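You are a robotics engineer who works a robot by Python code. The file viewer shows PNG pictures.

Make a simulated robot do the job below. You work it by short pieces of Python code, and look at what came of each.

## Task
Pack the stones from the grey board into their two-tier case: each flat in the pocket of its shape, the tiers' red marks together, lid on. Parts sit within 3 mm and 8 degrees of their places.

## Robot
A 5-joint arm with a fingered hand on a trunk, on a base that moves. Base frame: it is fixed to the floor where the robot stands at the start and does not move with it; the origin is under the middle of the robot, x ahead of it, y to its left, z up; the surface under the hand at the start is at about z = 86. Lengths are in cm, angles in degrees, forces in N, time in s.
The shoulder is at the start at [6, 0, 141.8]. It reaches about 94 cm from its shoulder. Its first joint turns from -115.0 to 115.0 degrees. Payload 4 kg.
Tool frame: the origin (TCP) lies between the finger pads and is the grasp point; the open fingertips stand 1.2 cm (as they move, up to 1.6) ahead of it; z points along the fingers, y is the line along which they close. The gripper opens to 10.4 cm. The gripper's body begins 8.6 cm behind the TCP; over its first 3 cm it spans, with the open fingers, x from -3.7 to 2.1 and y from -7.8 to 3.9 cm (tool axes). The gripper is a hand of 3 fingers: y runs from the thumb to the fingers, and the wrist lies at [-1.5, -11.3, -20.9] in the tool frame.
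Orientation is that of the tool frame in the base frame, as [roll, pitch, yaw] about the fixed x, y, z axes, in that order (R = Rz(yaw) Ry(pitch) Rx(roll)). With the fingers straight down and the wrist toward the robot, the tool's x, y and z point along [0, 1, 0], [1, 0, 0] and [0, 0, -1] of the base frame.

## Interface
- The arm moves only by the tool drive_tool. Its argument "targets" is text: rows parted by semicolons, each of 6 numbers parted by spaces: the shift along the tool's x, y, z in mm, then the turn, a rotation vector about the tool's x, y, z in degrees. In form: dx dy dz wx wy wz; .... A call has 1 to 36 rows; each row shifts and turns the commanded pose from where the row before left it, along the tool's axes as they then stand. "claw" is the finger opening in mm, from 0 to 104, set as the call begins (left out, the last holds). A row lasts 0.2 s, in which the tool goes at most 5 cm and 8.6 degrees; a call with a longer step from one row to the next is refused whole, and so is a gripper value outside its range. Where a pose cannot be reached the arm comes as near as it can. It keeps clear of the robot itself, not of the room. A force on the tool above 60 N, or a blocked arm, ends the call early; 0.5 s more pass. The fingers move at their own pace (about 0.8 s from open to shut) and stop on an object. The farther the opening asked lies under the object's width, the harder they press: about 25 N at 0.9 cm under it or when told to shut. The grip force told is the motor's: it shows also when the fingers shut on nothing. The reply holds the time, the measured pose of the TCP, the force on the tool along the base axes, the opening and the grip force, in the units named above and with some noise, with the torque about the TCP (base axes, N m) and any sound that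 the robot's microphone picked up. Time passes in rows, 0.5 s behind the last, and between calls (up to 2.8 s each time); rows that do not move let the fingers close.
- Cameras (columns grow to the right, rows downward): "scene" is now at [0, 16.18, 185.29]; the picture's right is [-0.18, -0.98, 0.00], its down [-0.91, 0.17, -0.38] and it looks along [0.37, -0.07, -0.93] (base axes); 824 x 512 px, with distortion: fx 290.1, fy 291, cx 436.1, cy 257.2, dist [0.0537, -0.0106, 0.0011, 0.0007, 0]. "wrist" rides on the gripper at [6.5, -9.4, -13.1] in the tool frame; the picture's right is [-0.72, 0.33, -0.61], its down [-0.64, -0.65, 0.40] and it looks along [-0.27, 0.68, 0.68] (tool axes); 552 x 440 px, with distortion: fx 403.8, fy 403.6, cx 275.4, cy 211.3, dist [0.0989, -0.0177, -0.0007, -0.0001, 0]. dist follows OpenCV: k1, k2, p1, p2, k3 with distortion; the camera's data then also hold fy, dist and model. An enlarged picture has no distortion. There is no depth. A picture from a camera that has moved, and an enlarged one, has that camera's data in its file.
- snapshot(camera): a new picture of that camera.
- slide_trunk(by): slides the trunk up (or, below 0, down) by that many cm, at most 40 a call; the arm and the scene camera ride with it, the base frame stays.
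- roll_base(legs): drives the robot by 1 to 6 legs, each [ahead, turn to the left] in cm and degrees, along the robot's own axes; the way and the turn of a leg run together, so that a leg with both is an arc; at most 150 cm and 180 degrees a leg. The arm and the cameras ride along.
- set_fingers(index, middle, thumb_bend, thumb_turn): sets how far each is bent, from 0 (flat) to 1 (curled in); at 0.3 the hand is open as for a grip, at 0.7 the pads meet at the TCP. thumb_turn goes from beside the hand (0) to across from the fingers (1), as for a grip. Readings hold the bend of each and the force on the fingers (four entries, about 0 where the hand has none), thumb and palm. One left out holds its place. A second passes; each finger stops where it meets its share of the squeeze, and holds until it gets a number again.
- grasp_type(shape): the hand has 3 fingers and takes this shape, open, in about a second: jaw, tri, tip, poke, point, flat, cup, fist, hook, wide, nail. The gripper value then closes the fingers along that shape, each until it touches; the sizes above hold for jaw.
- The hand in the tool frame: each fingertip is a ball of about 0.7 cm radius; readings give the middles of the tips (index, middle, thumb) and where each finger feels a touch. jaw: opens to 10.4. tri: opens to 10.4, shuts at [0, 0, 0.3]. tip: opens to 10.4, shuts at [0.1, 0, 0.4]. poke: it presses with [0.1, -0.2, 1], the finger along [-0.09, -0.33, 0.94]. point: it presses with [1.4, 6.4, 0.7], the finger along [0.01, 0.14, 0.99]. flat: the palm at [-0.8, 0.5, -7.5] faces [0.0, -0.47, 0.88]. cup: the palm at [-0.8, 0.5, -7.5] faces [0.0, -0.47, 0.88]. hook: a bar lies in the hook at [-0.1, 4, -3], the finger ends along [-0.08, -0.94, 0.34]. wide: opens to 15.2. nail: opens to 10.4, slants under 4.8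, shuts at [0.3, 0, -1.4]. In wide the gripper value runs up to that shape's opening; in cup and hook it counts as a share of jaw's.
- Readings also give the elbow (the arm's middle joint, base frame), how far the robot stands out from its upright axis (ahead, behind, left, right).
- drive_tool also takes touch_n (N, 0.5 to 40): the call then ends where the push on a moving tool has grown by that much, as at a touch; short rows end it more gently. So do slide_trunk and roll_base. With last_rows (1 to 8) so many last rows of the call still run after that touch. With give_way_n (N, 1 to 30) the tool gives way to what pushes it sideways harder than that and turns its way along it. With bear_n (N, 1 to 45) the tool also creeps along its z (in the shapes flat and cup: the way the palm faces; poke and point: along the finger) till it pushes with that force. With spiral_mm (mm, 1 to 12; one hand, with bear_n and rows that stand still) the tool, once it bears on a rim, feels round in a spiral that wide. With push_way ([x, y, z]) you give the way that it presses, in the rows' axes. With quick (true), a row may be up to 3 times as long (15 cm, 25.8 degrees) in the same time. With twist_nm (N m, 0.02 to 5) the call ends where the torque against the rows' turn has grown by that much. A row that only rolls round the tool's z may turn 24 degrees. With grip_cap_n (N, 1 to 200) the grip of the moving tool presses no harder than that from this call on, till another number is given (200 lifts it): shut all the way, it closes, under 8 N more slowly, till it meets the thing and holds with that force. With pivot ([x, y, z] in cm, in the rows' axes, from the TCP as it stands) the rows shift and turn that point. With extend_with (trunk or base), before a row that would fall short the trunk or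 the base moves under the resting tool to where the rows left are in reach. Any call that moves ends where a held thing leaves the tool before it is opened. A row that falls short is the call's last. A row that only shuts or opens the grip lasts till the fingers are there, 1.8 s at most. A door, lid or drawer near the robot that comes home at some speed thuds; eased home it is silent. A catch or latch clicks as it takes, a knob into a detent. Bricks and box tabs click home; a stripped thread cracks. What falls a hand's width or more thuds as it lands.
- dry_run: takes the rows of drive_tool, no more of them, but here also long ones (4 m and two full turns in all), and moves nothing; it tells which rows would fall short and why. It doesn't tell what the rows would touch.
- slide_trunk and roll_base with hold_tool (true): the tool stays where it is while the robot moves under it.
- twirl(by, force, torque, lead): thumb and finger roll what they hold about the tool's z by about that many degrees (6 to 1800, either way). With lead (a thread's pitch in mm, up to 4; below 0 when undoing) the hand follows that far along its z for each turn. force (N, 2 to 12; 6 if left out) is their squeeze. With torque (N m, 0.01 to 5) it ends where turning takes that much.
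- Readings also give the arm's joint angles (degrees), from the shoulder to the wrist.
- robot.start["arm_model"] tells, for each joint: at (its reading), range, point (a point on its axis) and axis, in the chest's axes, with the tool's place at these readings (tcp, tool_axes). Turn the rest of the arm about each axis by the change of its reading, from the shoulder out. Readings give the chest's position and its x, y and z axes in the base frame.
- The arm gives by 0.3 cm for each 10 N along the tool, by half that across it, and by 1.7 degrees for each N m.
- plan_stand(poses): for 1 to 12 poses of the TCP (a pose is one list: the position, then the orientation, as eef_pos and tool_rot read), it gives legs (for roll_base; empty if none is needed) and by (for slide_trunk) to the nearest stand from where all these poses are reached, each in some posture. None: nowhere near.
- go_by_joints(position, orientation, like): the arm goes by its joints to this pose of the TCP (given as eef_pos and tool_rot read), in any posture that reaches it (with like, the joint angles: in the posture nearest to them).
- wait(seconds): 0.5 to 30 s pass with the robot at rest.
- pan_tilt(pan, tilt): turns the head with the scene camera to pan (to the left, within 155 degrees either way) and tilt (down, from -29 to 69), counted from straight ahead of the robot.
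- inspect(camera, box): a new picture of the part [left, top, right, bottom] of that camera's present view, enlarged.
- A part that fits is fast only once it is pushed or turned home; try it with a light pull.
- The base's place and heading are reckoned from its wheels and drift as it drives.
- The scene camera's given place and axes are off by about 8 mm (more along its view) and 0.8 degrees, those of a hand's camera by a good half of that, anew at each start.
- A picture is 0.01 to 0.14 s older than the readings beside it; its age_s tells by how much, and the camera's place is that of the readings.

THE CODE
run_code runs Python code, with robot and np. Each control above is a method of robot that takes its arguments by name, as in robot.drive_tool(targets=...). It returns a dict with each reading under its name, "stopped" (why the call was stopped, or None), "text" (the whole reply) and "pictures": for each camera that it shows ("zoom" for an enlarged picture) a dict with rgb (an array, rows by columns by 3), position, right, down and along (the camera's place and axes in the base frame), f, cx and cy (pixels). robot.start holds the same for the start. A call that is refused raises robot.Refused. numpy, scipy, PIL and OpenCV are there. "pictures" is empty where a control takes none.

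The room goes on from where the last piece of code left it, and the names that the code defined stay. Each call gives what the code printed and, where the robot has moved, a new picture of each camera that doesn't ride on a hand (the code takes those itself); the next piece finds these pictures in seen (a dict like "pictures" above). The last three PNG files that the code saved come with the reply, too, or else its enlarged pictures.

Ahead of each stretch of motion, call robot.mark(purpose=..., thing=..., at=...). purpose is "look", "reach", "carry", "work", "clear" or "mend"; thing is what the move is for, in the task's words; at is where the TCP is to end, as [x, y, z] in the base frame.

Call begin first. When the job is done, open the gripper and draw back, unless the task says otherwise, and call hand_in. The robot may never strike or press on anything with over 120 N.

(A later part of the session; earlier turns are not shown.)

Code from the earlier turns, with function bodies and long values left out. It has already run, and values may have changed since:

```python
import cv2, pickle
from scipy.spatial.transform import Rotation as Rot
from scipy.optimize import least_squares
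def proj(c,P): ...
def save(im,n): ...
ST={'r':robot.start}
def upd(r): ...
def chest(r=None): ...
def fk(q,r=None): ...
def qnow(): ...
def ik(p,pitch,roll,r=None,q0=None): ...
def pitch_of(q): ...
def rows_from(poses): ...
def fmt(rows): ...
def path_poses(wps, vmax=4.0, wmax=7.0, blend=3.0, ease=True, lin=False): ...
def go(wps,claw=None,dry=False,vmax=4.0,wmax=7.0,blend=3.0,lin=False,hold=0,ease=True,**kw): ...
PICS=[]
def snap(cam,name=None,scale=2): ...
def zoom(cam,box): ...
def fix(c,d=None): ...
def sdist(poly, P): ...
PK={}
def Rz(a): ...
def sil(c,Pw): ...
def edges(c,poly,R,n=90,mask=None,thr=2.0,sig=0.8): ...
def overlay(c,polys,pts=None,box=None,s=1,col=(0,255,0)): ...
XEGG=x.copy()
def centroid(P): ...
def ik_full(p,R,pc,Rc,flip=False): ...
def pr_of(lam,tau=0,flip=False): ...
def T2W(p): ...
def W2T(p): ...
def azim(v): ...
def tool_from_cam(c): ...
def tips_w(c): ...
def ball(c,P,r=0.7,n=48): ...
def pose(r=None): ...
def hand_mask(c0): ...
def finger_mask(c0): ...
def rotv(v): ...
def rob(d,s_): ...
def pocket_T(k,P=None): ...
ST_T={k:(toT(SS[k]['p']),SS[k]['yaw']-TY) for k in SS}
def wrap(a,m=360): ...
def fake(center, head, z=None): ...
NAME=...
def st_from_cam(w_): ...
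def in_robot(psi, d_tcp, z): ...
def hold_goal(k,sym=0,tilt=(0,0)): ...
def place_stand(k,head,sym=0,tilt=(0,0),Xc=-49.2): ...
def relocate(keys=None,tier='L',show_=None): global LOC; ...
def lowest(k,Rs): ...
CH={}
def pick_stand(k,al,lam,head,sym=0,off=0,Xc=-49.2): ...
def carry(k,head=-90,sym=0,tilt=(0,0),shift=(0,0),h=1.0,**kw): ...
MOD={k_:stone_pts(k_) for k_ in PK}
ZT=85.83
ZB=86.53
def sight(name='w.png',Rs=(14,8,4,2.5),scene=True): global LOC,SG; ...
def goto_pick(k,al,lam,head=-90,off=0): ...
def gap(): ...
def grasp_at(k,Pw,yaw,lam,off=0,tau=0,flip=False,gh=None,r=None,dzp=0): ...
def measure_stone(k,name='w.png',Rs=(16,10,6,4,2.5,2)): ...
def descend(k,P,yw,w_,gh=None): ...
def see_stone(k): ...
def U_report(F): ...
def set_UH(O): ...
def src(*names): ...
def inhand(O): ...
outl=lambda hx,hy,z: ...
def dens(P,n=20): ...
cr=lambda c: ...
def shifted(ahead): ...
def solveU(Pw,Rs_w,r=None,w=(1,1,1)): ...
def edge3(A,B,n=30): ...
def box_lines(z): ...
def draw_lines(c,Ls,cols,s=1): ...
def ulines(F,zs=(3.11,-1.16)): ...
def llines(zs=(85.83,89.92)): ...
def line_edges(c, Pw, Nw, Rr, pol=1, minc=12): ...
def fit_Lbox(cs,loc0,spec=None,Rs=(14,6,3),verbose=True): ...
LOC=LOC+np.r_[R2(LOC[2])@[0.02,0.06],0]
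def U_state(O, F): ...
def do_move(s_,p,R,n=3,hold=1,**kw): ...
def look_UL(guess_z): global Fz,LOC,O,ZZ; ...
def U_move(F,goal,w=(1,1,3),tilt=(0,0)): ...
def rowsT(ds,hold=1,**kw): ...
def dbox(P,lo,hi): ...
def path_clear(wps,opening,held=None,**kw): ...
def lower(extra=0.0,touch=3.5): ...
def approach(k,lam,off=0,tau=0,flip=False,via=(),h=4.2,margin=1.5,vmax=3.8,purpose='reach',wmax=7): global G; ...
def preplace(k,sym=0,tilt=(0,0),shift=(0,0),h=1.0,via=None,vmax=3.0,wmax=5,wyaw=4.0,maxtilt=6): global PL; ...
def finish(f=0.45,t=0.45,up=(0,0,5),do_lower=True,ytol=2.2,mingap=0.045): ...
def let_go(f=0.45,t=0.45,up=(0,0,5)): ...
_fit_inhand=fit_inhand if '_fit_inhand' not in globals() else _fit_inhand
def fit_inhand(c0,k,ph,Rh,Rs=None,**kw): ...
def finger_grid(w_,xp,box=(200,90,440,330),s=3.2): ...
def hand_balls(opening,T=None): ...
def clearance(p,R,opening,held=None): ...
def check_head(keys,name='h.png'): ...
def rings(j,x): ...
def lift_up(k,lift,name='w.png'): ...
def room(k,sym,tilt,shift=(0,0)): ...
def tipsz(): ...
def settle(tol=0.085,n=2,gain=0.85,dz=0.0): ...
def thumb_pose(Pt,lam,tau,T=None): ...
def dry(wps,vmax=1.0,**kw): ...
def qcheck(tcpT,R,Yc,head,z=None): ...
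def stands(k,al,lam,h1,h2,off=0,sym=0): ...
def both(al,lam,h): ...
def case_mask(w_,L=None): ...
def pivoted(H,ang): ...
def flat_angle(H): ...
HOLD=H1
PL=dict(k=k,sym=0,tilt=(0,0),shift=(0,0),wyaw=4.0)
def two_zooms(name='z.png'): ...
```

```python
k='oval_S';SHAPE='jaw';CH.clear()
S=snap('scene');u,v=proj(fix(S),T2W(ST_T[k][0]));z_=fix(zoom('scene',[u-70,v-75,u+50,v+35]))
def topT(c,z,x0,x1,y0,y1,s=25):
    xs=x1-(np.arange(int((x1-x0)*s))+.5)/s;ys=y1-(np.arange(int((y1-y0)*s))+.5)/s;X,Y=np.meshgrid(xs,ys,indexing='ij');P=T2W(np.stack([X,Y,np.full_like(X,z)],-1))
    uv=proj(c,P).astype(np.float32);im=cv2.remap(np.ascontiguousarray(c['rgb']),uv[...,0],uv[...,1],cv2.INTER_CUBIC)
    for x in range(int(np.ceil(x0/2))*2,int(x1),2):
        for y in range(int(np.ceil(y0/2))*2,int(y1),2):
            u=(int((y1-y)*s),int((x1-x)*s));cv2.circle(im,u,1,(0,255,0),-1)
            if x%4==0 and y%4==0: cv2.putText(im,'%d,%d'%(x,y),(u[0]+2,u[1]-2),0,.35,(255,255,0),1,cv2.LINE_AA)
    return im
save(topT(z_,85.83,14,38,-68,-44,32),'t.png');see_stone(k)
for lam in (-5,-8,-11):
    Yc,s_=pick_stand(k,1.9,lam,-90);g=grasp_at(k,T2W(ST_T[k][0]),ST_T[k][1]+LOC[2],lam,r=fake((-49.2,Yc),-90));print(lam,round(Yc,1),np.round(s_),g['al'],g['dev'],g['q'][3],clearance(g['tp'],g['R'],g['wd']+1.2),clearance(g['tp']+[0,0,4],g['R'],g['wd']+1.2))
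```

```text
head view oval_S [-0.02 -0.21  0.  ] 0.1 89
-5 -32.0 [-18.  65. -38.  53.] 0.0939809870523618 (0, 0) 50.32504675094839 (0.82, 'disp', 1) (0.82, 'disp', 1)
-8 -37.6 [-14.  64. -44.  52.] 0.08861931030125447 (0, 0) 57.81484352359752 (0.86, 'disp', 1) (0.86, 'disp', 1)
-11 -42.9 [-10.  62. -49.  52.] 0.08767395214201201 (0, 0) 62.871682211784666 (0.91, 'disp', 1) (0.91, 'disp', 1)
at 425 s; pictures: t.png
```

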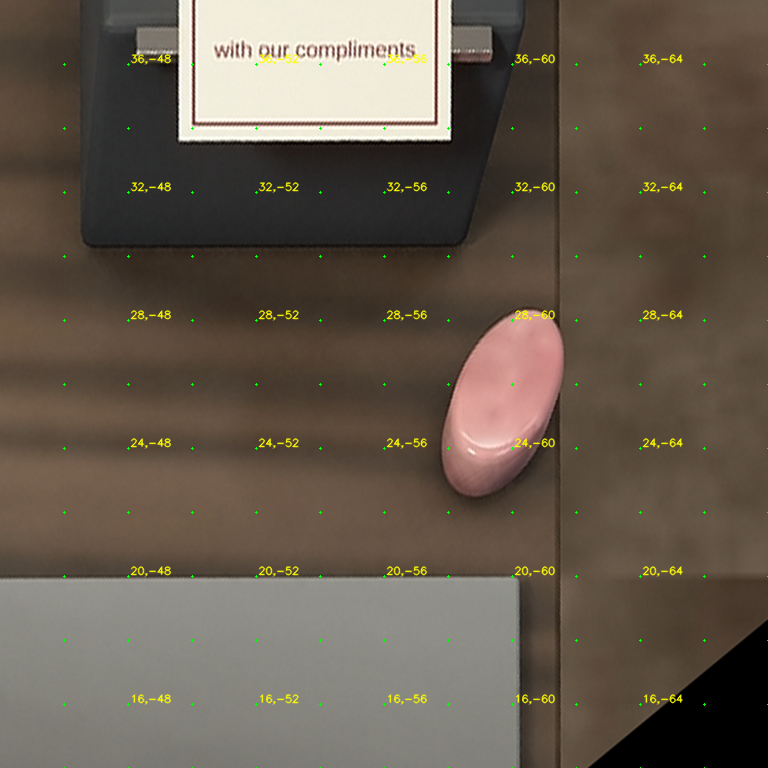

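```python
ST_T[k]=(ST_T[k][0]+[-.02,-.15,0],ST_T[k][1])
robot.mark(purpose='reach',thing=NAME[k],at=[float(v) for v in T2W(ST_T[k][0])+[0,0,1.6]])
r=upd(robot.grasp_type(shape='jaw'));SHAPE='jaw';print(clearance(*pose(),None),W2T(pose()[0]+np.array(r['fingertips'])@pose()[1].T))
goto_pick(k,3.2,-8);see_stone(k)
for lam in (-9,-8,-7): g=grasp_at(k,T2W(ST_T[k][0]),ST_T[k][1]+LOC[2],lam,off=-.07);print(lam,g['al'],g['dev'])
check_head(['long_S'])
```

```text
(4.79, 'far', 14) [[  6.73  -1.16  97.64]
 [  8.12  -1.54  98.47]
 [  6.5  -12.77  98.07]]
stand -39.5 [-12.  63. -46.  52.]
legs [[0.0, -40.8], [-21.3, 0.0]]
base [-48.59 -39.32 -91.59] None [] grip 10.41
relocate [ 0.35 -0.85 -0.3 ] (513, 569) [-0.04 -0.07 -0.06]
robot [-48.67 -38.7  -91.29]
head view oval_S [0.   0.18 0.  ] 0.3 90
-9 -0.6481369786038442 (-3, 2)
-8 0.6815823135250696 (-2, 3)
-7 2.0271784617021353 (-1, 4)
seat long_S dxyz [0.   0.02 0.06] yaw,tilt [-0.78 -0.5   0.38] (76, 76) [(array([-0.03, -0.02,  0.1 , -0.02]), (213, 243))]
at 430 s; pictures: scene, h.png
```

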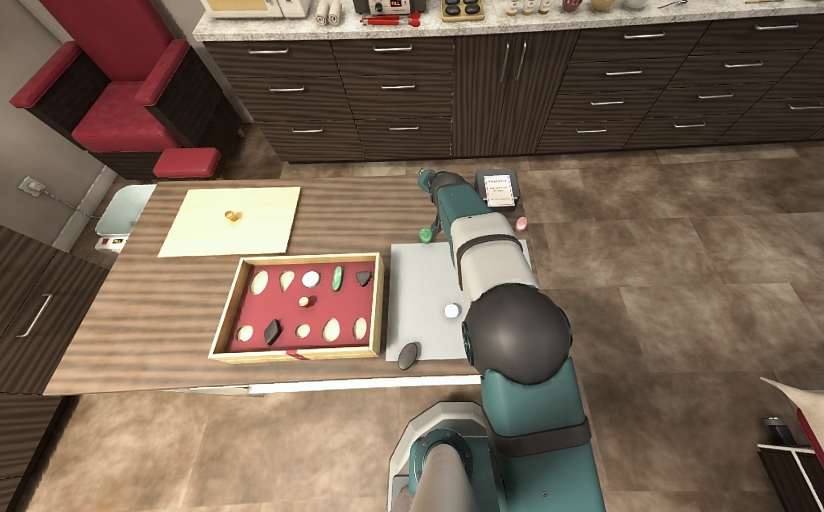

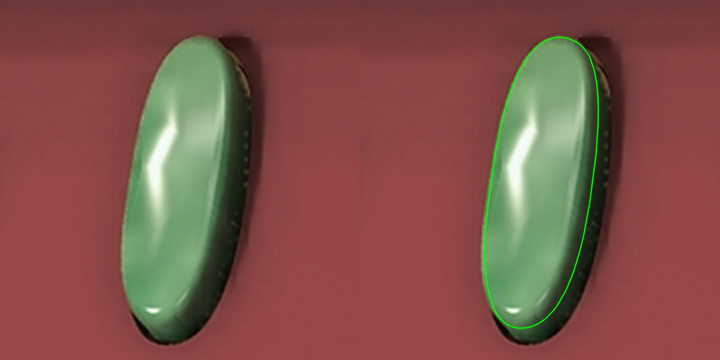

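```python
ST_T[k]=(ST_T[k][0]+[0,.1,0],ST_T[k][1]+.2)
r=approach(k,-7.3,off=-0.07,margin=1.1)
if not r['stopped'] and np.linalg.norm(r['contact_force'])<3:
    P,yw,w_=measure_stone(k,name='w.png')
    if np.linalg.norm(P-T2W(ST_T[k][0]))<0.6:
        M_=descend(k,P,yw,w_,1.3)
        if M_: print('in tool',M_['R'].T@(M_['P']-M_['p']),ST['r']['fingertips'],ST['r']['finger forces'],G['dev'])
```

```text
at grasp: clear (0.86, 'disp', 1) e 0.00
path 1 ((0.86, 'disp', 1), np.float64(0.0), np.float64(63.9))
al 1 (-1, 3) wd 5.0 [-78.34  68.31   0.    60.05   0.    14.03  12.02] F [0.0, -0.2, -0.7] 6.18
stone [ 82.97 -40.19  85.85] moved [0.06 0.03 0.02] yaw -21.9 d -0.1 inliers 70 70
second look [-0.01  0.07  0.  ] -0.0 67 67 al 1.7 to go: across -0.07 along -0.02 up 0.00
in tool [-0.28 -0.06  1.64] [[0.65, 3.8, 0.39], [-1.06, 3.79, 0.4], [-0.05, -3.8, 0.28]] [0.0, 0.0, 0.1, 0.0, 0.0, 0.0] (-1, 4)
at 435 s; pictures: scene, w.png, a.png
```

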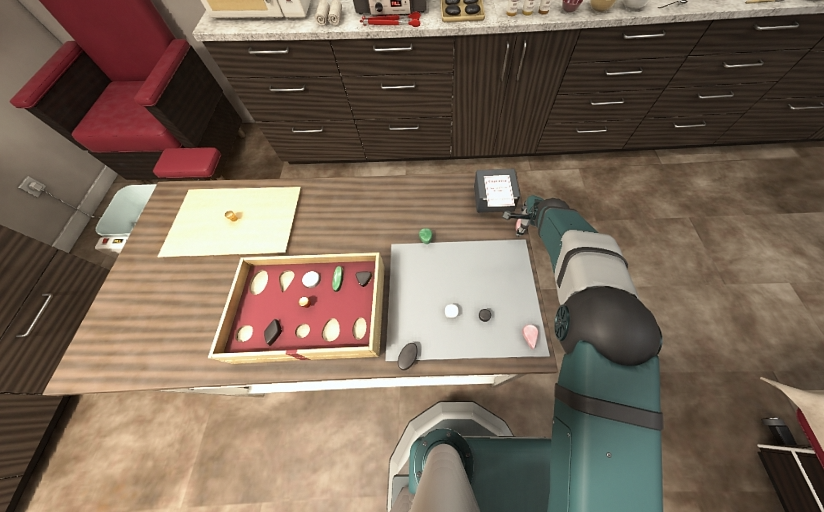

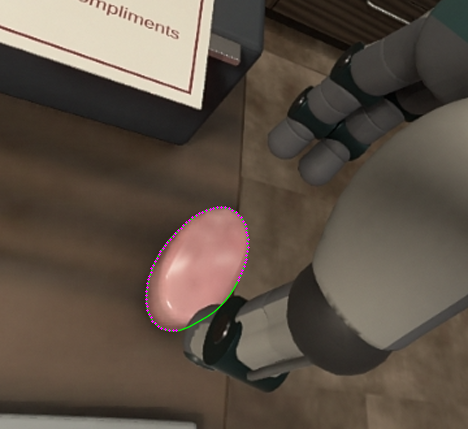

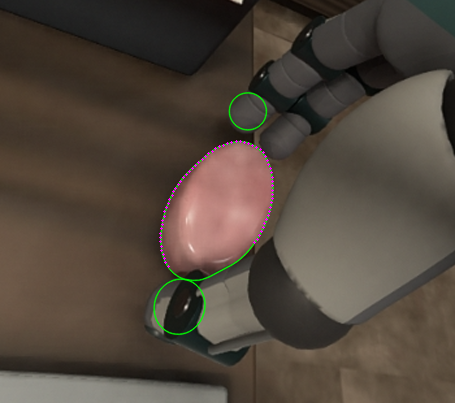

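```python
def close_only(k,m_,force,Rs0=None,name='w.png'):
    global HOLD
    g=G;r=upd(robot.drive_tool(targets='0 0 0 0 0 0',claw=0,grip_cap_n=force))
    if r['finger forces'][4]<0.5*force: r=upd(robot.wait(seconds=0.5))
    w1=snap('wrist');print('closed',r['gripper_width'],r['finger forces'],r.get('touch'),r['fingertips'],'F',r['contact_force'])
    HOLD=dict(k=k,p=m_['R'].T@(m_['P']-m_['p']),R=m_['R'].T@(Rz(m_['yw']) if Rs0 is None else Rs0),pi=g['pi'],ro=g['ro'],wd=g['wd'])
    (ph,Rh),x,poly,e,n=_fit_inhand(w1,k,HOLD['p'],HOLD['R'],sig_t=(.4,.4,.08),sig_r=(.5,.5,10) if Rs0 is None else (4,3,10));print('shift on closing',x,n);HOLD.update(p=ph,R=Rh)
    save(overlay(w1,[poly],e,s=1.3,box=(90,130,440,440)),name)
    return r['gripper_width']>g['wd']-1.3 and abs(x[5])<7 and n[0]>.75*n[1]
ok=close_only(k,M_,6.5);print(ok)
```

```text
closed 4.32 [3.7, 1.5, 0.0, 0.0, 5.7, 0.1] [[0.4, 2.25, 0.52], [-0.7, 2.32, 0.42], [-0.03, -2.48, 0.3]] [[0.54, 2.8, 0.38], [-1.08, 2.65, 0.36], [0.05, -3.12, 0.27]] F [-0.5, -0.3, 0.0]
shift on closing [-0.05  0.07 -0.01 -0.05 -0.05 -0.07] (97, 97)
True
at 436 s; pictures: scene, w.png
```

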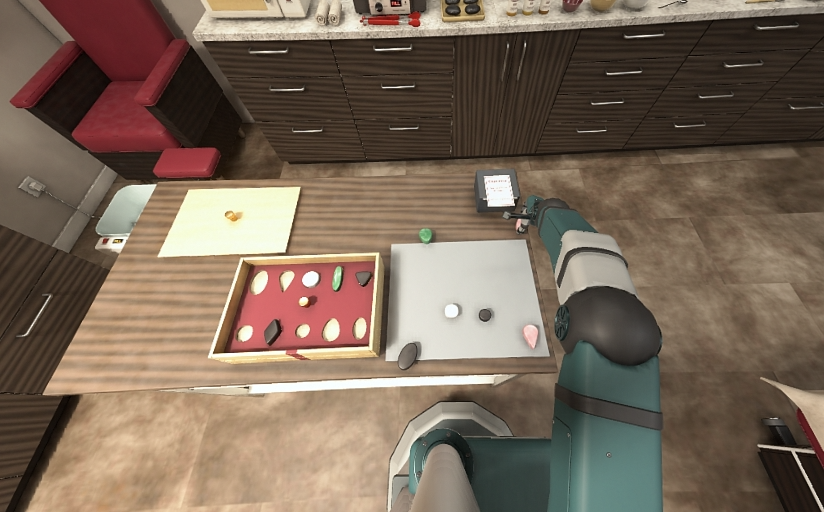

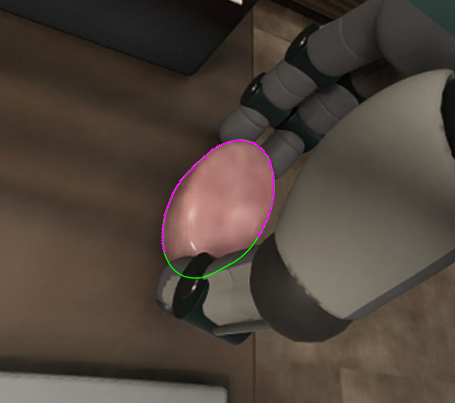

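```python
ok=lift_up(k,((0,0,1.8),(-4,2.5,3.5),(-27,19,10.2)));print(ok,HOLD['p'])
for t_ in (0,3,5,7): print(t_,room(k,0,(0,t_)),place_stand(k,-90,0,(0,t_)))
```

```text
lift path ((0.84, 'card', 3), np.float64(0.0), np.float64(132.5))
LIFT PATH?
False [-0.23  0.    1.65]
0 ((0.13, 'near', 6), 'low end -0.19', 'centre -0.19') (np.float64(-19.909136368177602), (np.float64(13.010604170407703), np.float64(32.4833691478902), np.float64(-25.909136368177602), np.float64(52.55764589292609)))
3 ((0.39, 'near', 6), 'low end -0.16', 'centre -0.05') (np.float64(-20.766176897983385), (np.float64(13.974832639987856), np.float64(33.83110975240607), np.float64(-26.766176897983385), np.float64(55.47498414632441)))
5 ((0.59, 'near', 6), 'low end -0.14', 'centre 0.05') (np.float64(-21.433151566523613), (np.float64(14.722148180409263), np.float64(34.77345213152523), np.float64(-27.433151566523613), np.float64(57.412650115472736)))
7 ((0.81, 'near', 6), 'low end -0.11', 'centre 0.15') (np.float64(-22.19447107074329), (np.float64(15.570947624575828), np.float64(35.757219124805914), np.float64(-28.19447107074329), np.float64(59.34323779892675)))
at 436 s; pictures: none, as the robot has not moved
```

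```python
ok=lift_up(k,((0,0,1.6),(-7,1.2,3.0),(-26,19,10.2)));print(ok,HOLD['p'])
print(room(k,0,(0,5)),place_stand(k,-82,0,(0,5)))
```

```text
lift path ((1.05, 'disp', 3), np.float64(0.0), np.float64(130.6))
shift on lifting [-0.03 -0.01  0.01 -0.02 -0.74 -0.33] (98, 98) 4.28 [3.9, 2.1, 0.0, 0.1, 5.6, 0.0]
True [-0.22 -0.01  1.64]
((0.61, 'near', 6), 'low end -0.11', 'centre 0.08') (np.float64(-22.523047113665545), (np.float64(16.149539920116172), np.float64(34.19033591685153), np.float64(-28.464655526114967), np.float64(57.23691785305744)))
at 440 s; pictures: scene, w.png
```

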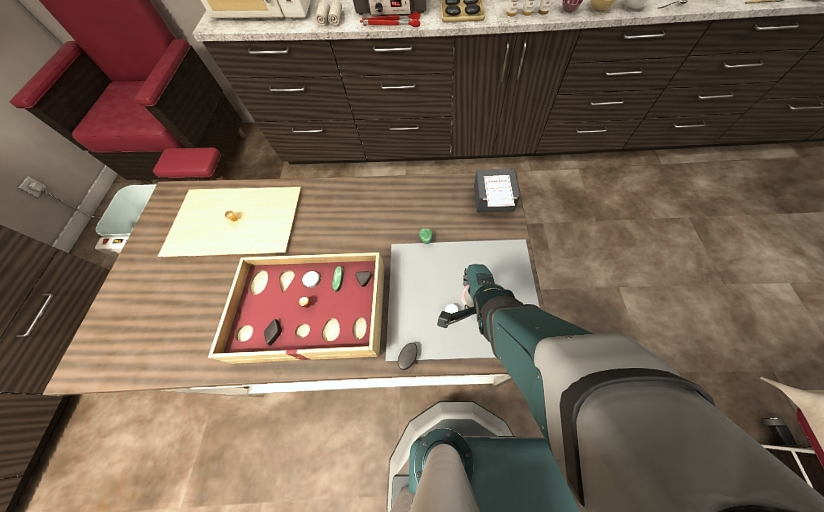

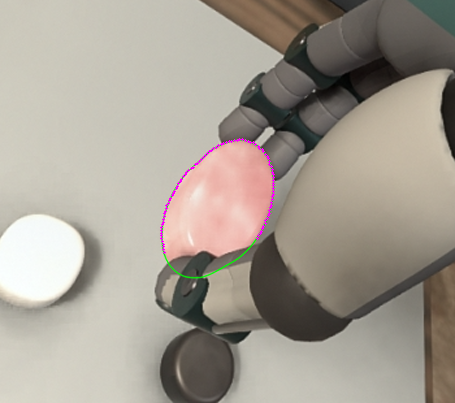

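```python
carry(k,-83,0,(0,5),shift=(-0.05,0));print([l for l in ST['r']['text'].split('\n') if 'reach' in l])
```

```text
stand -22.5 [ 16.  34. -28.  57.]
legs [[-16.2, 2.2], [0.0, 6.1]]
base [-48.79 -23.07 -82.81] None [] grip 4.24
relocate [-0.16 -0.31  0.19] (485, 576) [ 0.01 -0.08 -0.07]
robot [-48.68 -22.61 -83.  ]
plan q [-99.42  25.05   0.   134.26   0.   -12.07  15.68] orientation error [0.15 0.06 0.01] e 0.00
path 2 ((1.06, 'near', 5), np.float64(0.0), np.float64(134.3))
F [0.5, -0.3, -0.4] 4.2 [4.1, 2.7, 0.0, 0.0, 5.7, 0.0]
in hand [ 0.   -0.03  0.06 -0.17  3.1   0.57 -0.    0.   -0.  ] (98, 98) head 23/23 rims (118, 135) | tier [ 0.08 -0.07 -0.04  0.13  0.   -0.04] (171, 196)
OFFSET (table axes) [-0.27 -0.13  1.17] tilt x,y, yaw [3.13 5.44 0.52]
[]
at 443 s; pictures: scene, w.png
```

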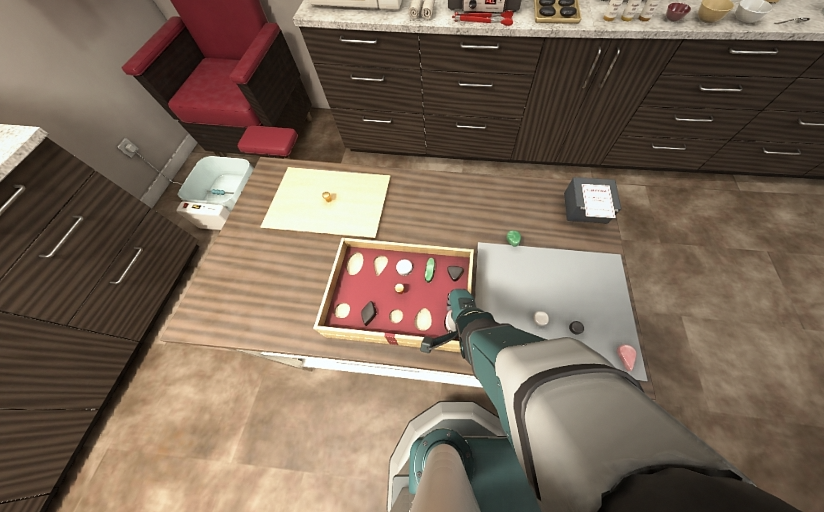

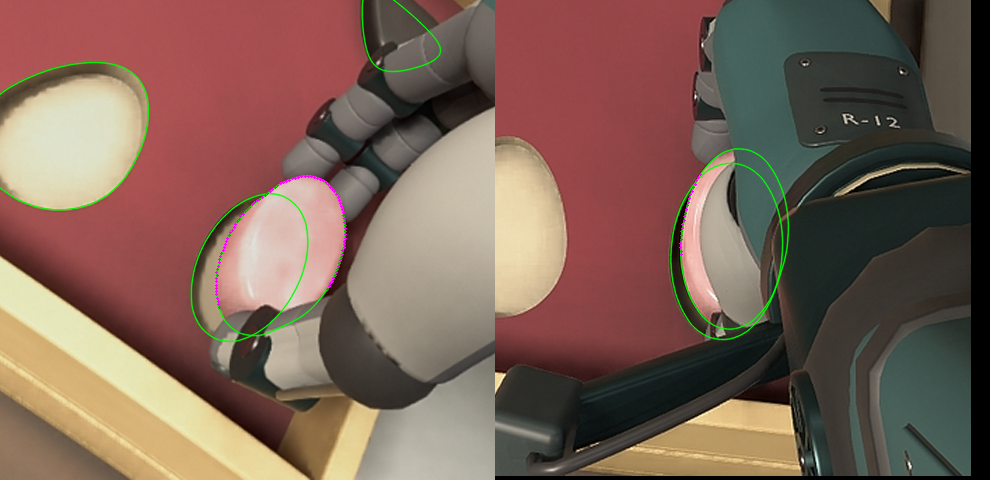

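```python
PL['shift']=(-0.05,0.03)
lower();sight(name='a.png');print('gap',gap(),ST['r'].get('touch'))
if settle() and abs(SG['er'][2])<2: let_go(f=0.5,t=0.35,up=(0,0,4.8))
```

```text
move [ 0.22  0.17 -0.94] to depth -0.23 er [3.19 1.26 0.12] clear (0.69, 'near', 6)
stop: None F [-0.8, 0.3, 0.3] [4.0, 3.9, 0.0, 0.0, 6.0, 0.0]
in hand [-0.   -0.    0.   -0.18 -0.38 -0.12  0.   -0.01 -0.  ] (98, 98) head 21/21 rims (124, 145) | tier [ 0.12 -0.03 -0.05  0.02  0.01 -0.02] (152, 172)
OFFSET (table axes) [0.02 0.19 0.26] tilt x,y, yaw [2.94 6.15 0.08]
gap -0.044024496043823635 [[0.37, 2.33, 0.35], [-0.88, 2.31, 0.56], [-0.01, -2.54, 0.34]]
  off [0.07 0.16] yaw 0.1 tips [1.29 1.01 1.91]
stop: None F [0.0, -0.4, 0.7] [4.3, 3.9, 0.0, 0.0, 6.2, 0.0]
in hand [-0.05 -0.01  0.02 -0.07  0.18 -1.84  0.   -0.02  0.  ] (96, 96) head 20/20 rims (124, 144) | tier [ 0.11  0.07  0.05  0.13 -0.   -0.03] (146, 167)
OFFSET (table axes) [-0.06  0.09  0.26] tilt x,y, yaw [ 2.91  6.26 -1.79]
  off [-0.01  0.06] yaw -1.8 tips [1.26 0.97 1.88]
tips [ 2.66  2.66 -3.09] open to 51 side -0.09
F [-0.1, 0.1, -0.5] 5.1 [0.1, 0.1, 0.1, 0.1, 0.0, 0.1]
seat oval_S dxyz [0.01 0.01 0.06] yaw,tilt [-2.36  0.9   1.99] (65, 65) [(array([-0.2 , -0.02,  0.14, -0.01]), (193, 215))]
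DONE 13
at 448 s; pictures: scene, a.png, w.png
```

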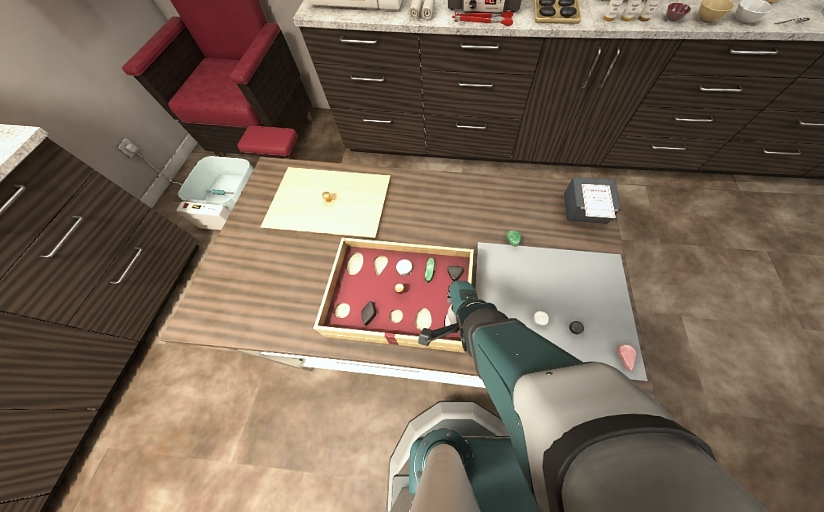

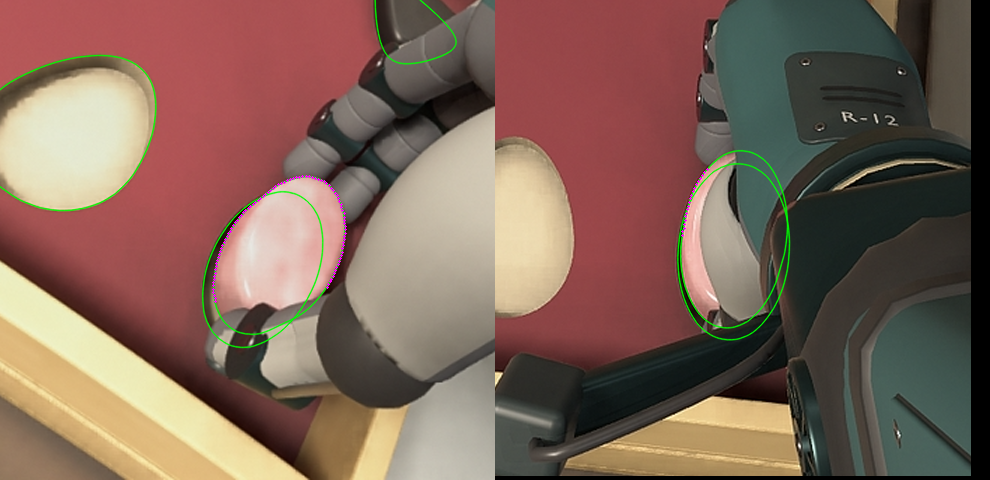

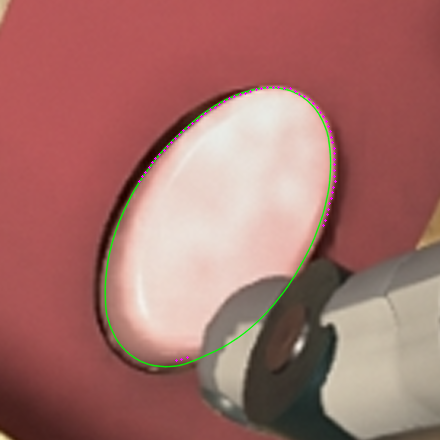

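```python
k='egg_S';relocate(tier='U')
def fit_free(cs,masks,k,P0,R0_,Rs=(14,8,5,3,2),sg=(1,1,.15,4,4,10),sig=.9,thr=1.2):
    x=np.zeros(6);ps=lambda x:(P0+x[:3],rotv(x[3:])@R0_);mk=lambda c,x:sil(c,MOD[k]@ps(x)[1].T+ps(x)[0])
    for Rr in Rs:
        es=[edges(c,mk(c,x),Rr,n=140,mask=m,thr=thr,sig=sig) for c,m in zip(cs,masks)]
        f=lambda x:np.concatenate([sdist(mk(c,x),e) for c,e in zip(cs,es)])
        x=least_squares(lambda x:np.r_[rob(f(x),Rr/4)/1.5,x/np.array(sg)],x,x_scale=[1,1,1,20,20,20]).x
    d=f(x);return ps(x),x,[mk(c,x) for c in cs],es,(int((np.abs(d)<1).sum()),len(d))
S=snap('scene');u,v=proj(fix(S),T2W(ST_T[k][0])+[0,0,1]);z_=fix(zoom('scene',[u-68,v-42,u+68,v+43]))
R0e=Rz(LOC[2]+188)@rotv([0,-12,0]);P0e=T2W([21.5,-30.3,85.83]);P0e[2]-=lowest(k,R0e)
old=[c for c in PICS if c['cam']=='wrist' and 'dist' in c and abs(c['state']['time_s']-350.9)<.1]
(Pe,Re),x,polys,es,n=fit_free([z_],[None],k,P0e,R0e,sg=(1,1,.05,3,3,10));print(W2T(Pe),Rot.from_matrix(Rz(-LOC[2])@Re).as_euler('xyz',degrees=True),x,n,lowest(k,Re)+Pe[2])
save(overlay(z_,polys,es[0],s=3,box=(330,170,500,340)),'a.png');print(XEGG,centroid(PK[k]['out']),PK[k]['out'][:,0].min(),PK[k]['out'][:,0].max())
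Pb=W2T(MOD[k][MOD[k][:,2]<.4]@Re.T+Pe);print('under-board clearance',(Pb[Pb[:,0]<19.45][:,2]-ZB).min())
```

```text
relocate [-0.28  0.04  0.07] (449, 536) [ 0.01 -0.07 -0.04]
robot [-48.71 -22.59 -83.07]
[ 21.22 -30.07  86.29] [  -1.61  -11.79 -171.93] [-0.29  0.21 -0.01  1.58  0.13 -0.26] (140, 140) 85.82577998043853
[ 73.44 -22.63 184.81 -12.02] [-0.16  0.  ] -2.614157875879772 2.6141578758797728
under-board clearance 0.14153889803360187
at 448 s; pictures: a.png
```

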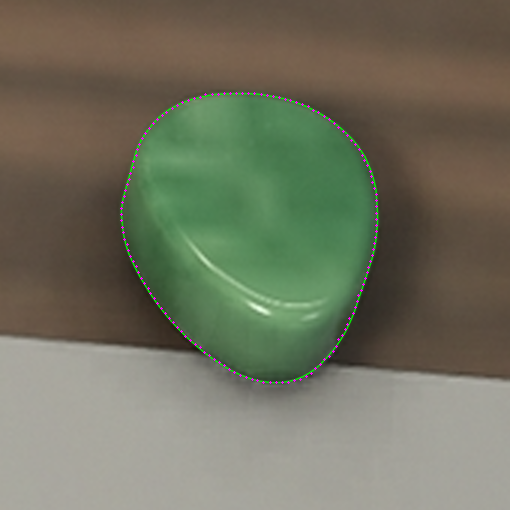

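```python
SHAPE='tip';CH.clear()
def grasp_tilted(P,Rs,lam,tau,gh=1.32,r=None):
    pi,ro,_=pr_of(lam,tau);Pm=P+Rs@[0,0,gh];p=Pm.copy()
    for _ in range(4): qq,e=ik(p,pi,ro,r);R=fk(qq,r)[1];p=Pm-R@[0.03,-0.1,0.35]
    y_=Rs.T@R[:,1];return dict(k=k,tp=p,R=R,q=qq,e=e,pi=pi,ro=ro,lam=lam,tau=tau,off=0,flip=False,wd=5.23,al=wrap(azim(y_)-180),el=np.degrees(np.arcsin(y_[2])))
for lam in (5,7,9):
    g=grasp_tilted(Pe,Re,lam,11);print(lam,round(g['al'],1),round(g['el'],1),g['q'].round(0),round(g['e'],2))
lam=least_squares(lambda x:grasp_tilted(Pe,Re,x[0],11)['al'],[7]).x[0];g=grasp_tilted(Pe,Re,lam,11);print(lam,g['q'])
HOLD=dict(k=k,p=g['R'].T@(Pe-g['tp']),R=g['R'].T@Re,wd=5.23);sv=ST['r'];ST['r']=dict(sv,fingertips=[[.05,3.0,.4],[-.9,-.3,-5.3],[.05,-3.2,.28]],grip_force=7)
for t_ in (0,4,6,8):
    Yc,s_=place_stand(k,-90,0,(0,t_));tp,R=hold_goal(k,0,(0,t_));print(t_,room(k,0,(0,t_)),round(Yc,1),np.round(s_),qcheck(tp,R,Yc,-90))
ST['r']=sv;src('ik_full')
```

```text
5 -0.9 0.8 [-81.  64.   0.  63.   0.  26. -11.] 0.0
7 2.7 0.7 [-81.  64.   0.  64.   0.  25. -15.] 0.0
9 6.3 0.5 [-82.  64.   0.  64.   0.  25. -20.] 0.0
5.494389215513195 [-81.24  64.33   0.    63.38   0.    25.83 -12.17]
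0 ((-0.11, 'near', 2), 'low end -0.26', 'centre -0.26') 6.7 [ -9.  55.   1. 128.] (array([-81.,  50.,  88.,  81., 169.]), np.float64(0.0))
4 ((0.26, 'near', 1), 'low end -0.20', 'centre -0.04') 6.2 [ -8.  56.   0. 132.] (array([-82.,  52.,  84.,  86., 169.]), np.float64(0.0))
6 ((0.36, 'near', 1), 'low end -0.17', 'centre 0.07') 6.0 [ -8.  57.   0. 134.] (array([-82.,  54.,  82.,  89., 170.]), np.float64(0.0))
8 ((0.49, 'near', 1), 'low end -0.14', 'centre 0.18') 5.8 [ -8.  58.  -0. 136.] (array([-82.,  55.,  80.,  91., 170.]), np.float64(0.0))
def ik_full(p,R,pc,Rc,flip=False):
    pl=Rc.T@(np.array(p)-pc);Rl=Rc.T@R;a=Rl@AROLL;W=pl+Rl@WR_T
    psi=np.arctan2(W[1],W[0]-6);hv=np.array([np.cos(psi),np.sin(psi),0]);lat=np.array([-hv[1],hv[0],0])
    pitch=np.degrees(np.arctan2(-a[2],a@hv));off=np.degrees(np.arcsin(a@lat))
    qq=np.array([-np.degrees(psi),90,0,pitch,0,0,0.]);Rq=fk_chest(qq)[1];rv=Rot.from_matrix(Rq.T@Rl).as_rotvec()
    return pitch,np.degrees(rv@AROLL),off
at 448 s; pictures: none, as the robot has not moved
```

```python
G=g=grasp_tilted(Pe,Re,6.5,11);print(g['al'],g['q'])
robot.mark(purpose='reach',thing=NAME[k],at=[float(v) for v in g['tp']])
r=upd(robot.grasp_type(shape='tip'));SHAPE='tip'
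wps=[(g['tp']+[0,0,4.2],g['pi'],g['ro'])];cl=path_clear(wps,7.5,blend=4);print(cl)
if cl[0][0]<1.3:
    p,_=pose();q=qnow();wps=[(np.r_[(p+(g['tp']-p)*.55)[:2],97.6],(pitch_of(q)+g['pi'])/2,(q[6]+g['ro'])/2)]+wps;cl=path_clear(wps,7.5,blend=4);print(cl)
if cl[0][0]>=1.3:
    r=go(wps,claw=64,vmax=3.8,blend=4,hold=1);print(r['contact_force'],r['gripper_width'])
    w_=snap('wrist');c=fix(w_);(P1,R1),x,polys,es,n=fit_free([c],[hand_mask(w_)|finger_mask(w_)],k,Pe,Re,sg=(1,1,.15,1.5,1,3),sig=.7,thr=1.5);print(x,n)
    save(overlay(c,polys,es[0],s=1.5,box=(80,130,420,440)),'w.png')
```

```text
1.8403962960089757 [-81.37  64.25   0.    63.56   0.    25.54 -14.34]
((-0.53, 'right', 0), np.float64(0.0), np.float64(132.3))
((1.84, 'right', 0), np.float64(0.0), np.float64(132.4))
[0.1, -0.8, -0.8] 6.53
[ 0.18  0.03 -0.01  0.14 -0.05  0.84] (138, 140)
at 452 s; pictures: scene, w.png
```

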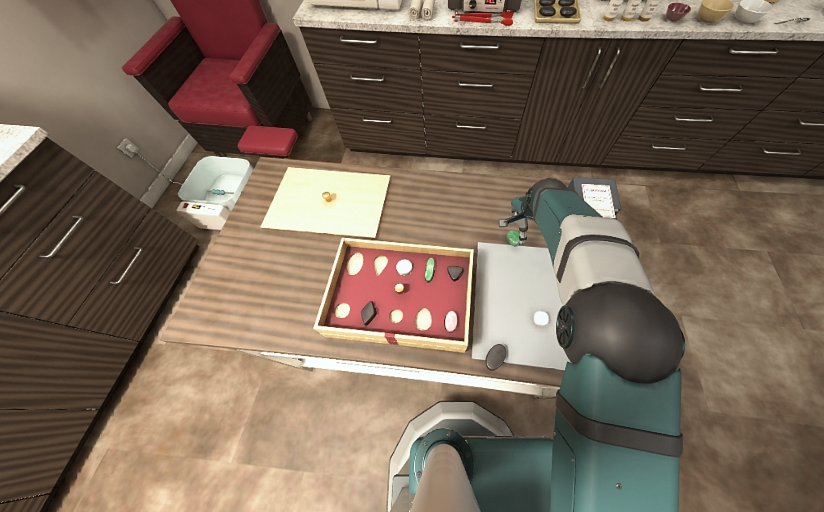

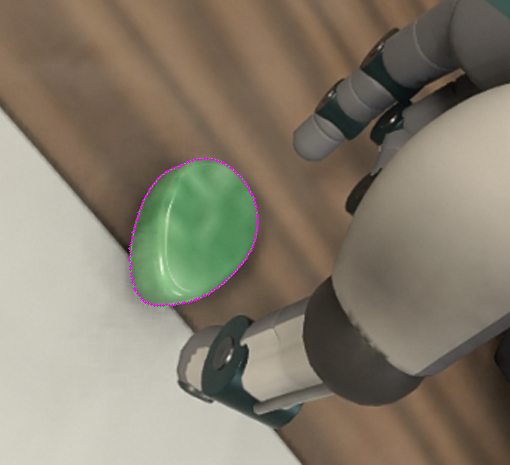

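```python
check_head(['oval_S'])
g=grasp_tilted(P1,R1,6.7,11,r=st_from_cam(w_));G.update(g);pt_,Rt=tool_from_cam(w_);d=g['tp']-pt_;p,_=pose();q=qnow();print(g['al'],d)
ps,qs,e=path_poses([(p+d+R1[:,2]*2.0,g['pi'],g['ro']),(p+d,g['pi'],g['ro'])],1.2,7,1,True,True);ps[0]=(p,fk(q)[1])
r=upd(robot.drive_tool(targets=fmt(rows_from(ps)+[np.zeros(6)]),touch_n=4));print(r['stopped'],r['contact_force'],r['finger forces'],r['fingertips'])
def look_tilted():
    global M_,P1,R1
    w0=snap('wrist');c=fix(w0);(P1,R1),x,polys,es,n=fit_free([c],[hand_mask(w0)|finger_mask(w0)],k,P1,R1,Rs=(6,4,3,2),sg=(.3,.3,.07,1,.7,2),sig=.7,thr=1.5)
    pt_,Rt=tool_from_cam(w0);M_=dict(P=P1,p=pt_,R=Rt);print(x,n,'ends in tool',Rt.T@(P1+R1@[-2.61,0,1.3]-pt_),Rt.T@(P1+R1@[2.61,0,1.3]-pt_))
    save(overlay(c,polys+[ball(c,t) for t in tips_w(w0)[[0,2]]],es[0],s=1.5,box=(90,130,440,440)),'a.png')
look_tilted()
```

```text
seat oval_S dxyz [ 0.04 -0.02 -0.01] yaw,tilt [-0.62  0.39  1.56] (93, 107) [(array([-0.03, -0.04, -0.17,  0.12]), (142, 166))]
1.4025360352660527 [ 0.11  0.28 -4.  ]
None [0.3, -0.5, 0.6] [0.3, 0.1, 0.1, 0.0, 0.0, 0.0] [[0.0, 3.93, 0.42], [-0.94, -0.44, -4.72], [0.02, -4.09, 0.35]]
[-0.12  0.11 -0.01  0.01 -0.04 -0.47] (98, 98) ends in tool [-0.18  2.4   0.66] [-0.04 -2.82  0.57]
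at 454 s; pictures: scene, h.png, a.png
```

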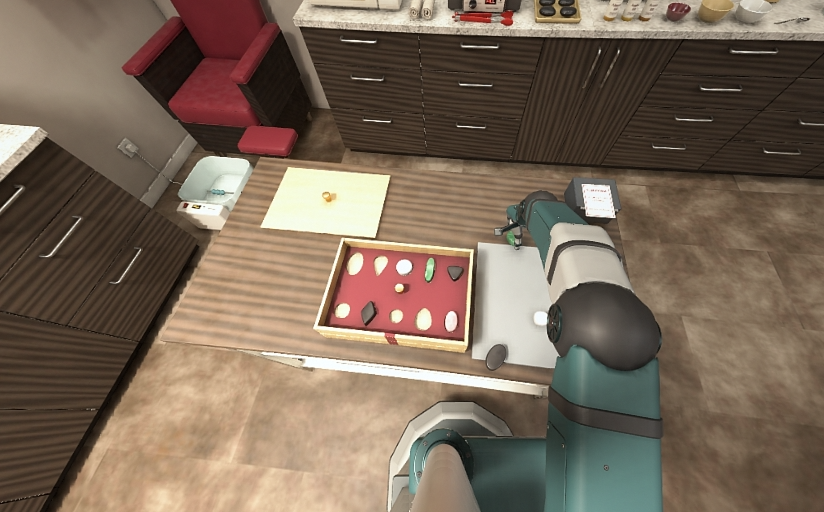

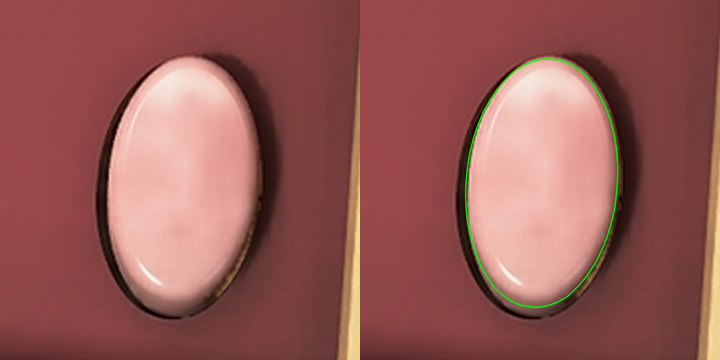

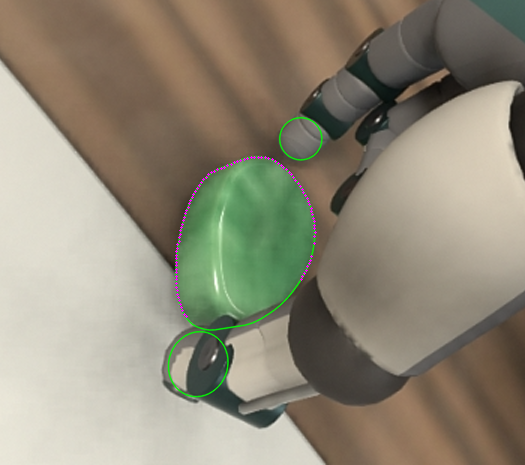

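```python
pt_,Rt=M_['p'],M_['R'];T=np.array(ST['r']['fingertips']);print('tips over table',(pt_+T@Rt.T)[:,2]-ZT,'in stone',((pt_+T@Rt.T-P1)@R1)[[0,2]],ST['r'].get('touch'))
g=grasp_tilted(P1,R1,6.7,10,gh=1.33,r=st_from_cam(PICS[-1]));G.update(g);d=g['tp']-pt_;print(d,g['al'],(g['tp']+g['R']@[0,3.55,.42])[2]-ZT)
p,_=pose();q=qnow();pc_,rc_,_=ik_full(pt_,Rt,*chest(st_from_cam(PICS[-1])))
ps,qs,e=path_poses([(p+d,pitch_of(q)+g['pi']-pc_,q[6]+g['ro']-rc_)],0.2,1,0,False,True);ps[0]=(p,fk(q)[1])
r=upd(robot.drive_tool(targets=fmt([np.zeros(6)]+rows_from(ps)+[np.zeros(6)]),claw=59,touch_n=4));print(r['stopped'],r['contact_force'],r['finger forces'],r['fingertips']);look_tilted()
```

```text
tips over table [1.12 7.06 2.69] in stone [[-4.13 -0.26  1.53]
 [ 3.89 -0.05  1.49]] None
[-0.1  -0.21 -0.19] 1.4915672548461316 1.0466758815665287
None [-0.1, 1.3, 1.6] [1.7, 0.0, 0.0, 0.0, 0.0, 0.0] [[-0.04, 3.56, 0.41], [-0.94, -0.44, -4.72], [-0.02, -3.75, 0.32]]
[ 0.22 -0.02  0.02  0.01 -0.13 -0.43] (83, 83) ends in tool [-0.1   2.71  0.47] [ 0.06 -2.5   0.32]
at 455 s; pictures: scene, a.png
```

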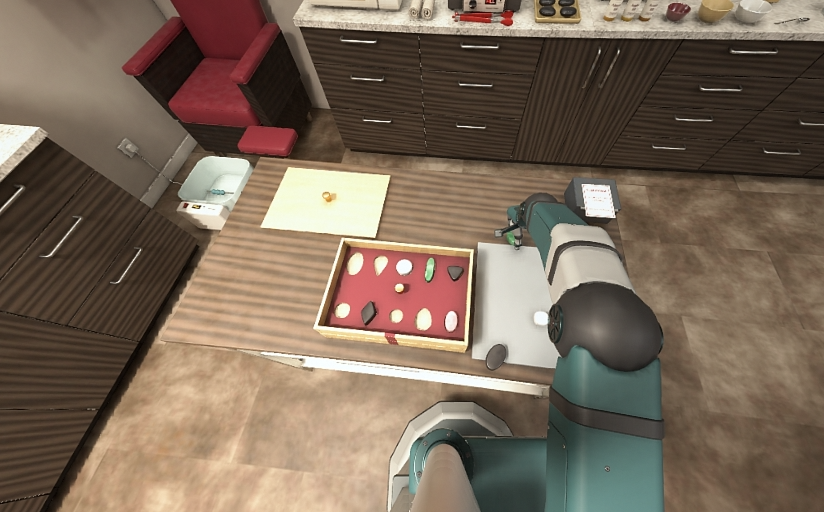

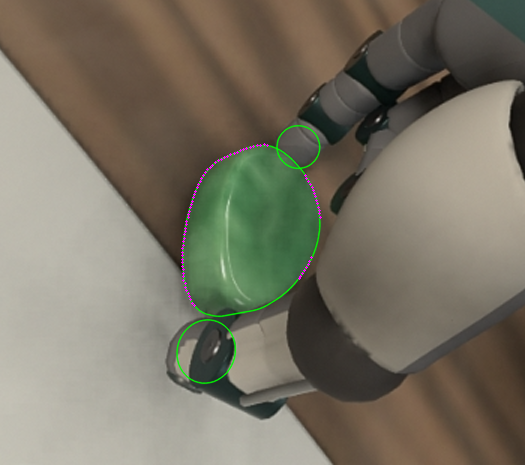

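```python
ok=close_only(k,M_,7.5,Rs0=R1);print(ok,HOLD['p'])
```

```text
closed 4.69 [6.9, 0.1, 0.1, 0.2, 6.5, 0.1] [[-0.05, 2.44, 0.42], None, [-0.02, -2.7, 0.27]] [[0.0, 3.02, 0.38], [-0.87, -0.38, -5.21], [0.0, -3.21, 0.25]] F [0.5, 0.3, -0.3]
shift on closing [-0.03 -0.08  0.05  1.05 -0.44  1.79] (90, 90)
True [0.2  0.02 1.62]
at 457 s; pictures: scene, w.png
```

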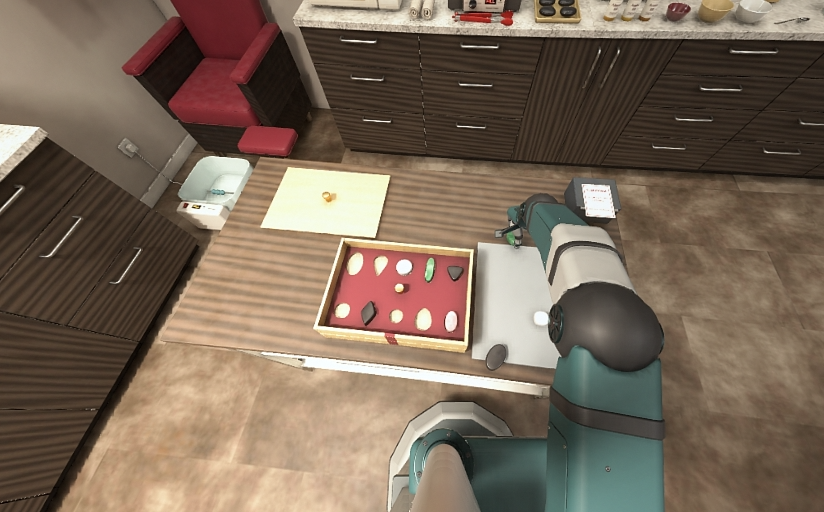

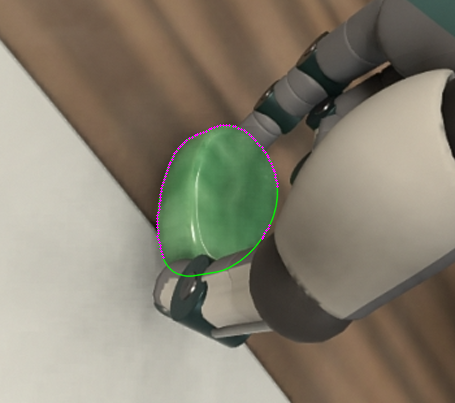

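```python
ok=lift_up(k,((-0.5,0,3.0),));print(HOLD['p'])
pi_f,ro_f,_=pr_of(6.7,0,True);HOLD.update(pi=pi_f+7,ro=ro_f-1)
Yc,s_=place_stand(k,-90,0,(0,7));tp,R=hold_goal(k,0,(0,7));qf,e=qcheck(tp,R,Yc,-90);print(Yc,s_,qf,room(k,0,(0,7)))
r_=fake((-49.2,Yc),-90);pi_e,ro_e,_=ik_full(T2W(tp),Rz(LOC[2])@R,*chest(r_));HOLD.update(pi=pi_e,ro=ro_e);print(pi_e,ro_e)
p,_=pose();q=qnow();pe=in_robot(-2,44,98.6)
wps=[(np.r_[(p+(pe-p)*.15)[:2],93],70,q[6]+20),(np.r_[(p+(pe-p)*.55)[:2],94.5],96,77),(pe,pi_e,ro_e)];print(path_clear(wps,None,k,blend=4))
ps,qs,e=path_poses(wps,2.5,6,4);print(len(ps),min((p_+(MOD[k]@HOLD['R'].T+HOLD['p'])@R_.T)[:,2].min() for p_,R_ in ps[3:]),robot.dry_run(targets=fmt(rows_from(ps)[:36]))['text'][:100])
```

```text
lift path ((7.75, 'far', 12), np.float64(0.0), np.float64(68.0))
shift on lifting [-0.01 -0.01 -0.01 -0.1   0.12 -1.04] (91, 91) 4.66 [7.2, 0.0, 0.0, 0.1, 7.0, 0.0]
[0.22 0.01 1.64]
6.268110850040566 (np.float64(-8.638902273207862), np.float64(57.533239033446335), np.float64(0.268110850040566), np.float64(135.1646127933802)) [-81.  55.  80.  90. 168.] ((0.51, 'near', 1), 'low end -0.17', 'centre 0.10')
135.16461279338026 167.679580563806
((8.66, 'right', 5), np.float64(0.0), np.float64(83.6))
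35 89.97368465732374 every row is in reach
fingertips at the last pose, as now bent (base frame): [[49.3, -14.0, 98.7], [
at 458 s; pictures: scene, w.png
```

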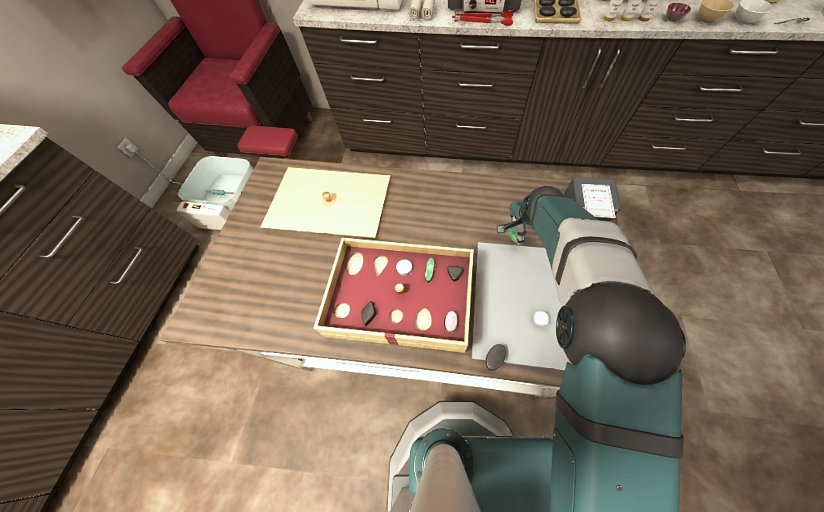

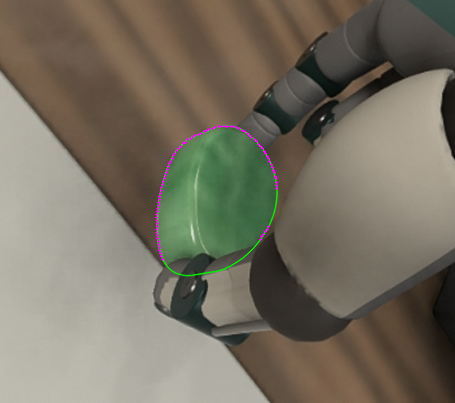

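```python
r=go(wps,vmax=2.5,wmax=6,blend=4);print(r['gripper_width'],r['finger forces'],r['joint angles'])
w2_=snap('wrist');(ph,Rh),x,poly,e,n=fit_inhand(w2_,k,HOLD['p'],HOLD['R']);print(x,n);HOLD.update(p=ph,R=Rh)
if n[0]>.85*n[1] and abs(x[5])<5 and r['gripper_width']>4:
    carry(k,-90,0,(0,7),shift=(-0.06,0));print([l for l in ST['r']['text'].split('\n') if 'reach' in l])
else: save(overlay(w2_,[poly],e,s=1.5),'w.png')
```

```text
4.63 [7.0, 0.0, 0.0, 0.1, 7.2, 0.0] [-82.1, 49.1, 0.0, 79.8, 0.0, 96.2, 167.9]
[-0.05 -0.01  0.02 -0.12 -0.23 -0.61] (84, 92)
stand 5.7 [ -8.  57.  -0. 135.]
legs [[0.0, -5.9], [-28.3, 0.0]]
base [-49.03   5.63 -88.79] None [] grip 4.63
relocate [ 0.09 -0.37  0.16] (417, 491) [ 0.02 -0.08 -0.06]
robot [-49.08   6.14 -88.95]
plan q [-80.39  52.75   0.    81.63   0.    90.84 166.98] orientation error [ 0.7  -0.06 -0.05] e 0.00
path 1 ((0.87, 'near', 1), np.float64(0.0), np.float64(81.7))
F [-0.1, 0.4, -1.1] 4.63 [7.0, 0.0, 0.1, 0.0, 7.0, 0.0]
in hand [ 0.   -0.06  0.08 -0.63  0.67  1.07  0.02 -0.03  0.03] (86, 89) head 36/42 rims (179, 216) | tier [ 0.12  0.47  0.09  0.11 -0.08  0.06] (77, 91)
OFFSET (table axes) [-0.11 -0.16  1.22] tilt x,y, yaw [0.31 6.19 1.08]
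[]
at 469 s; pictures: scene, w.png
```

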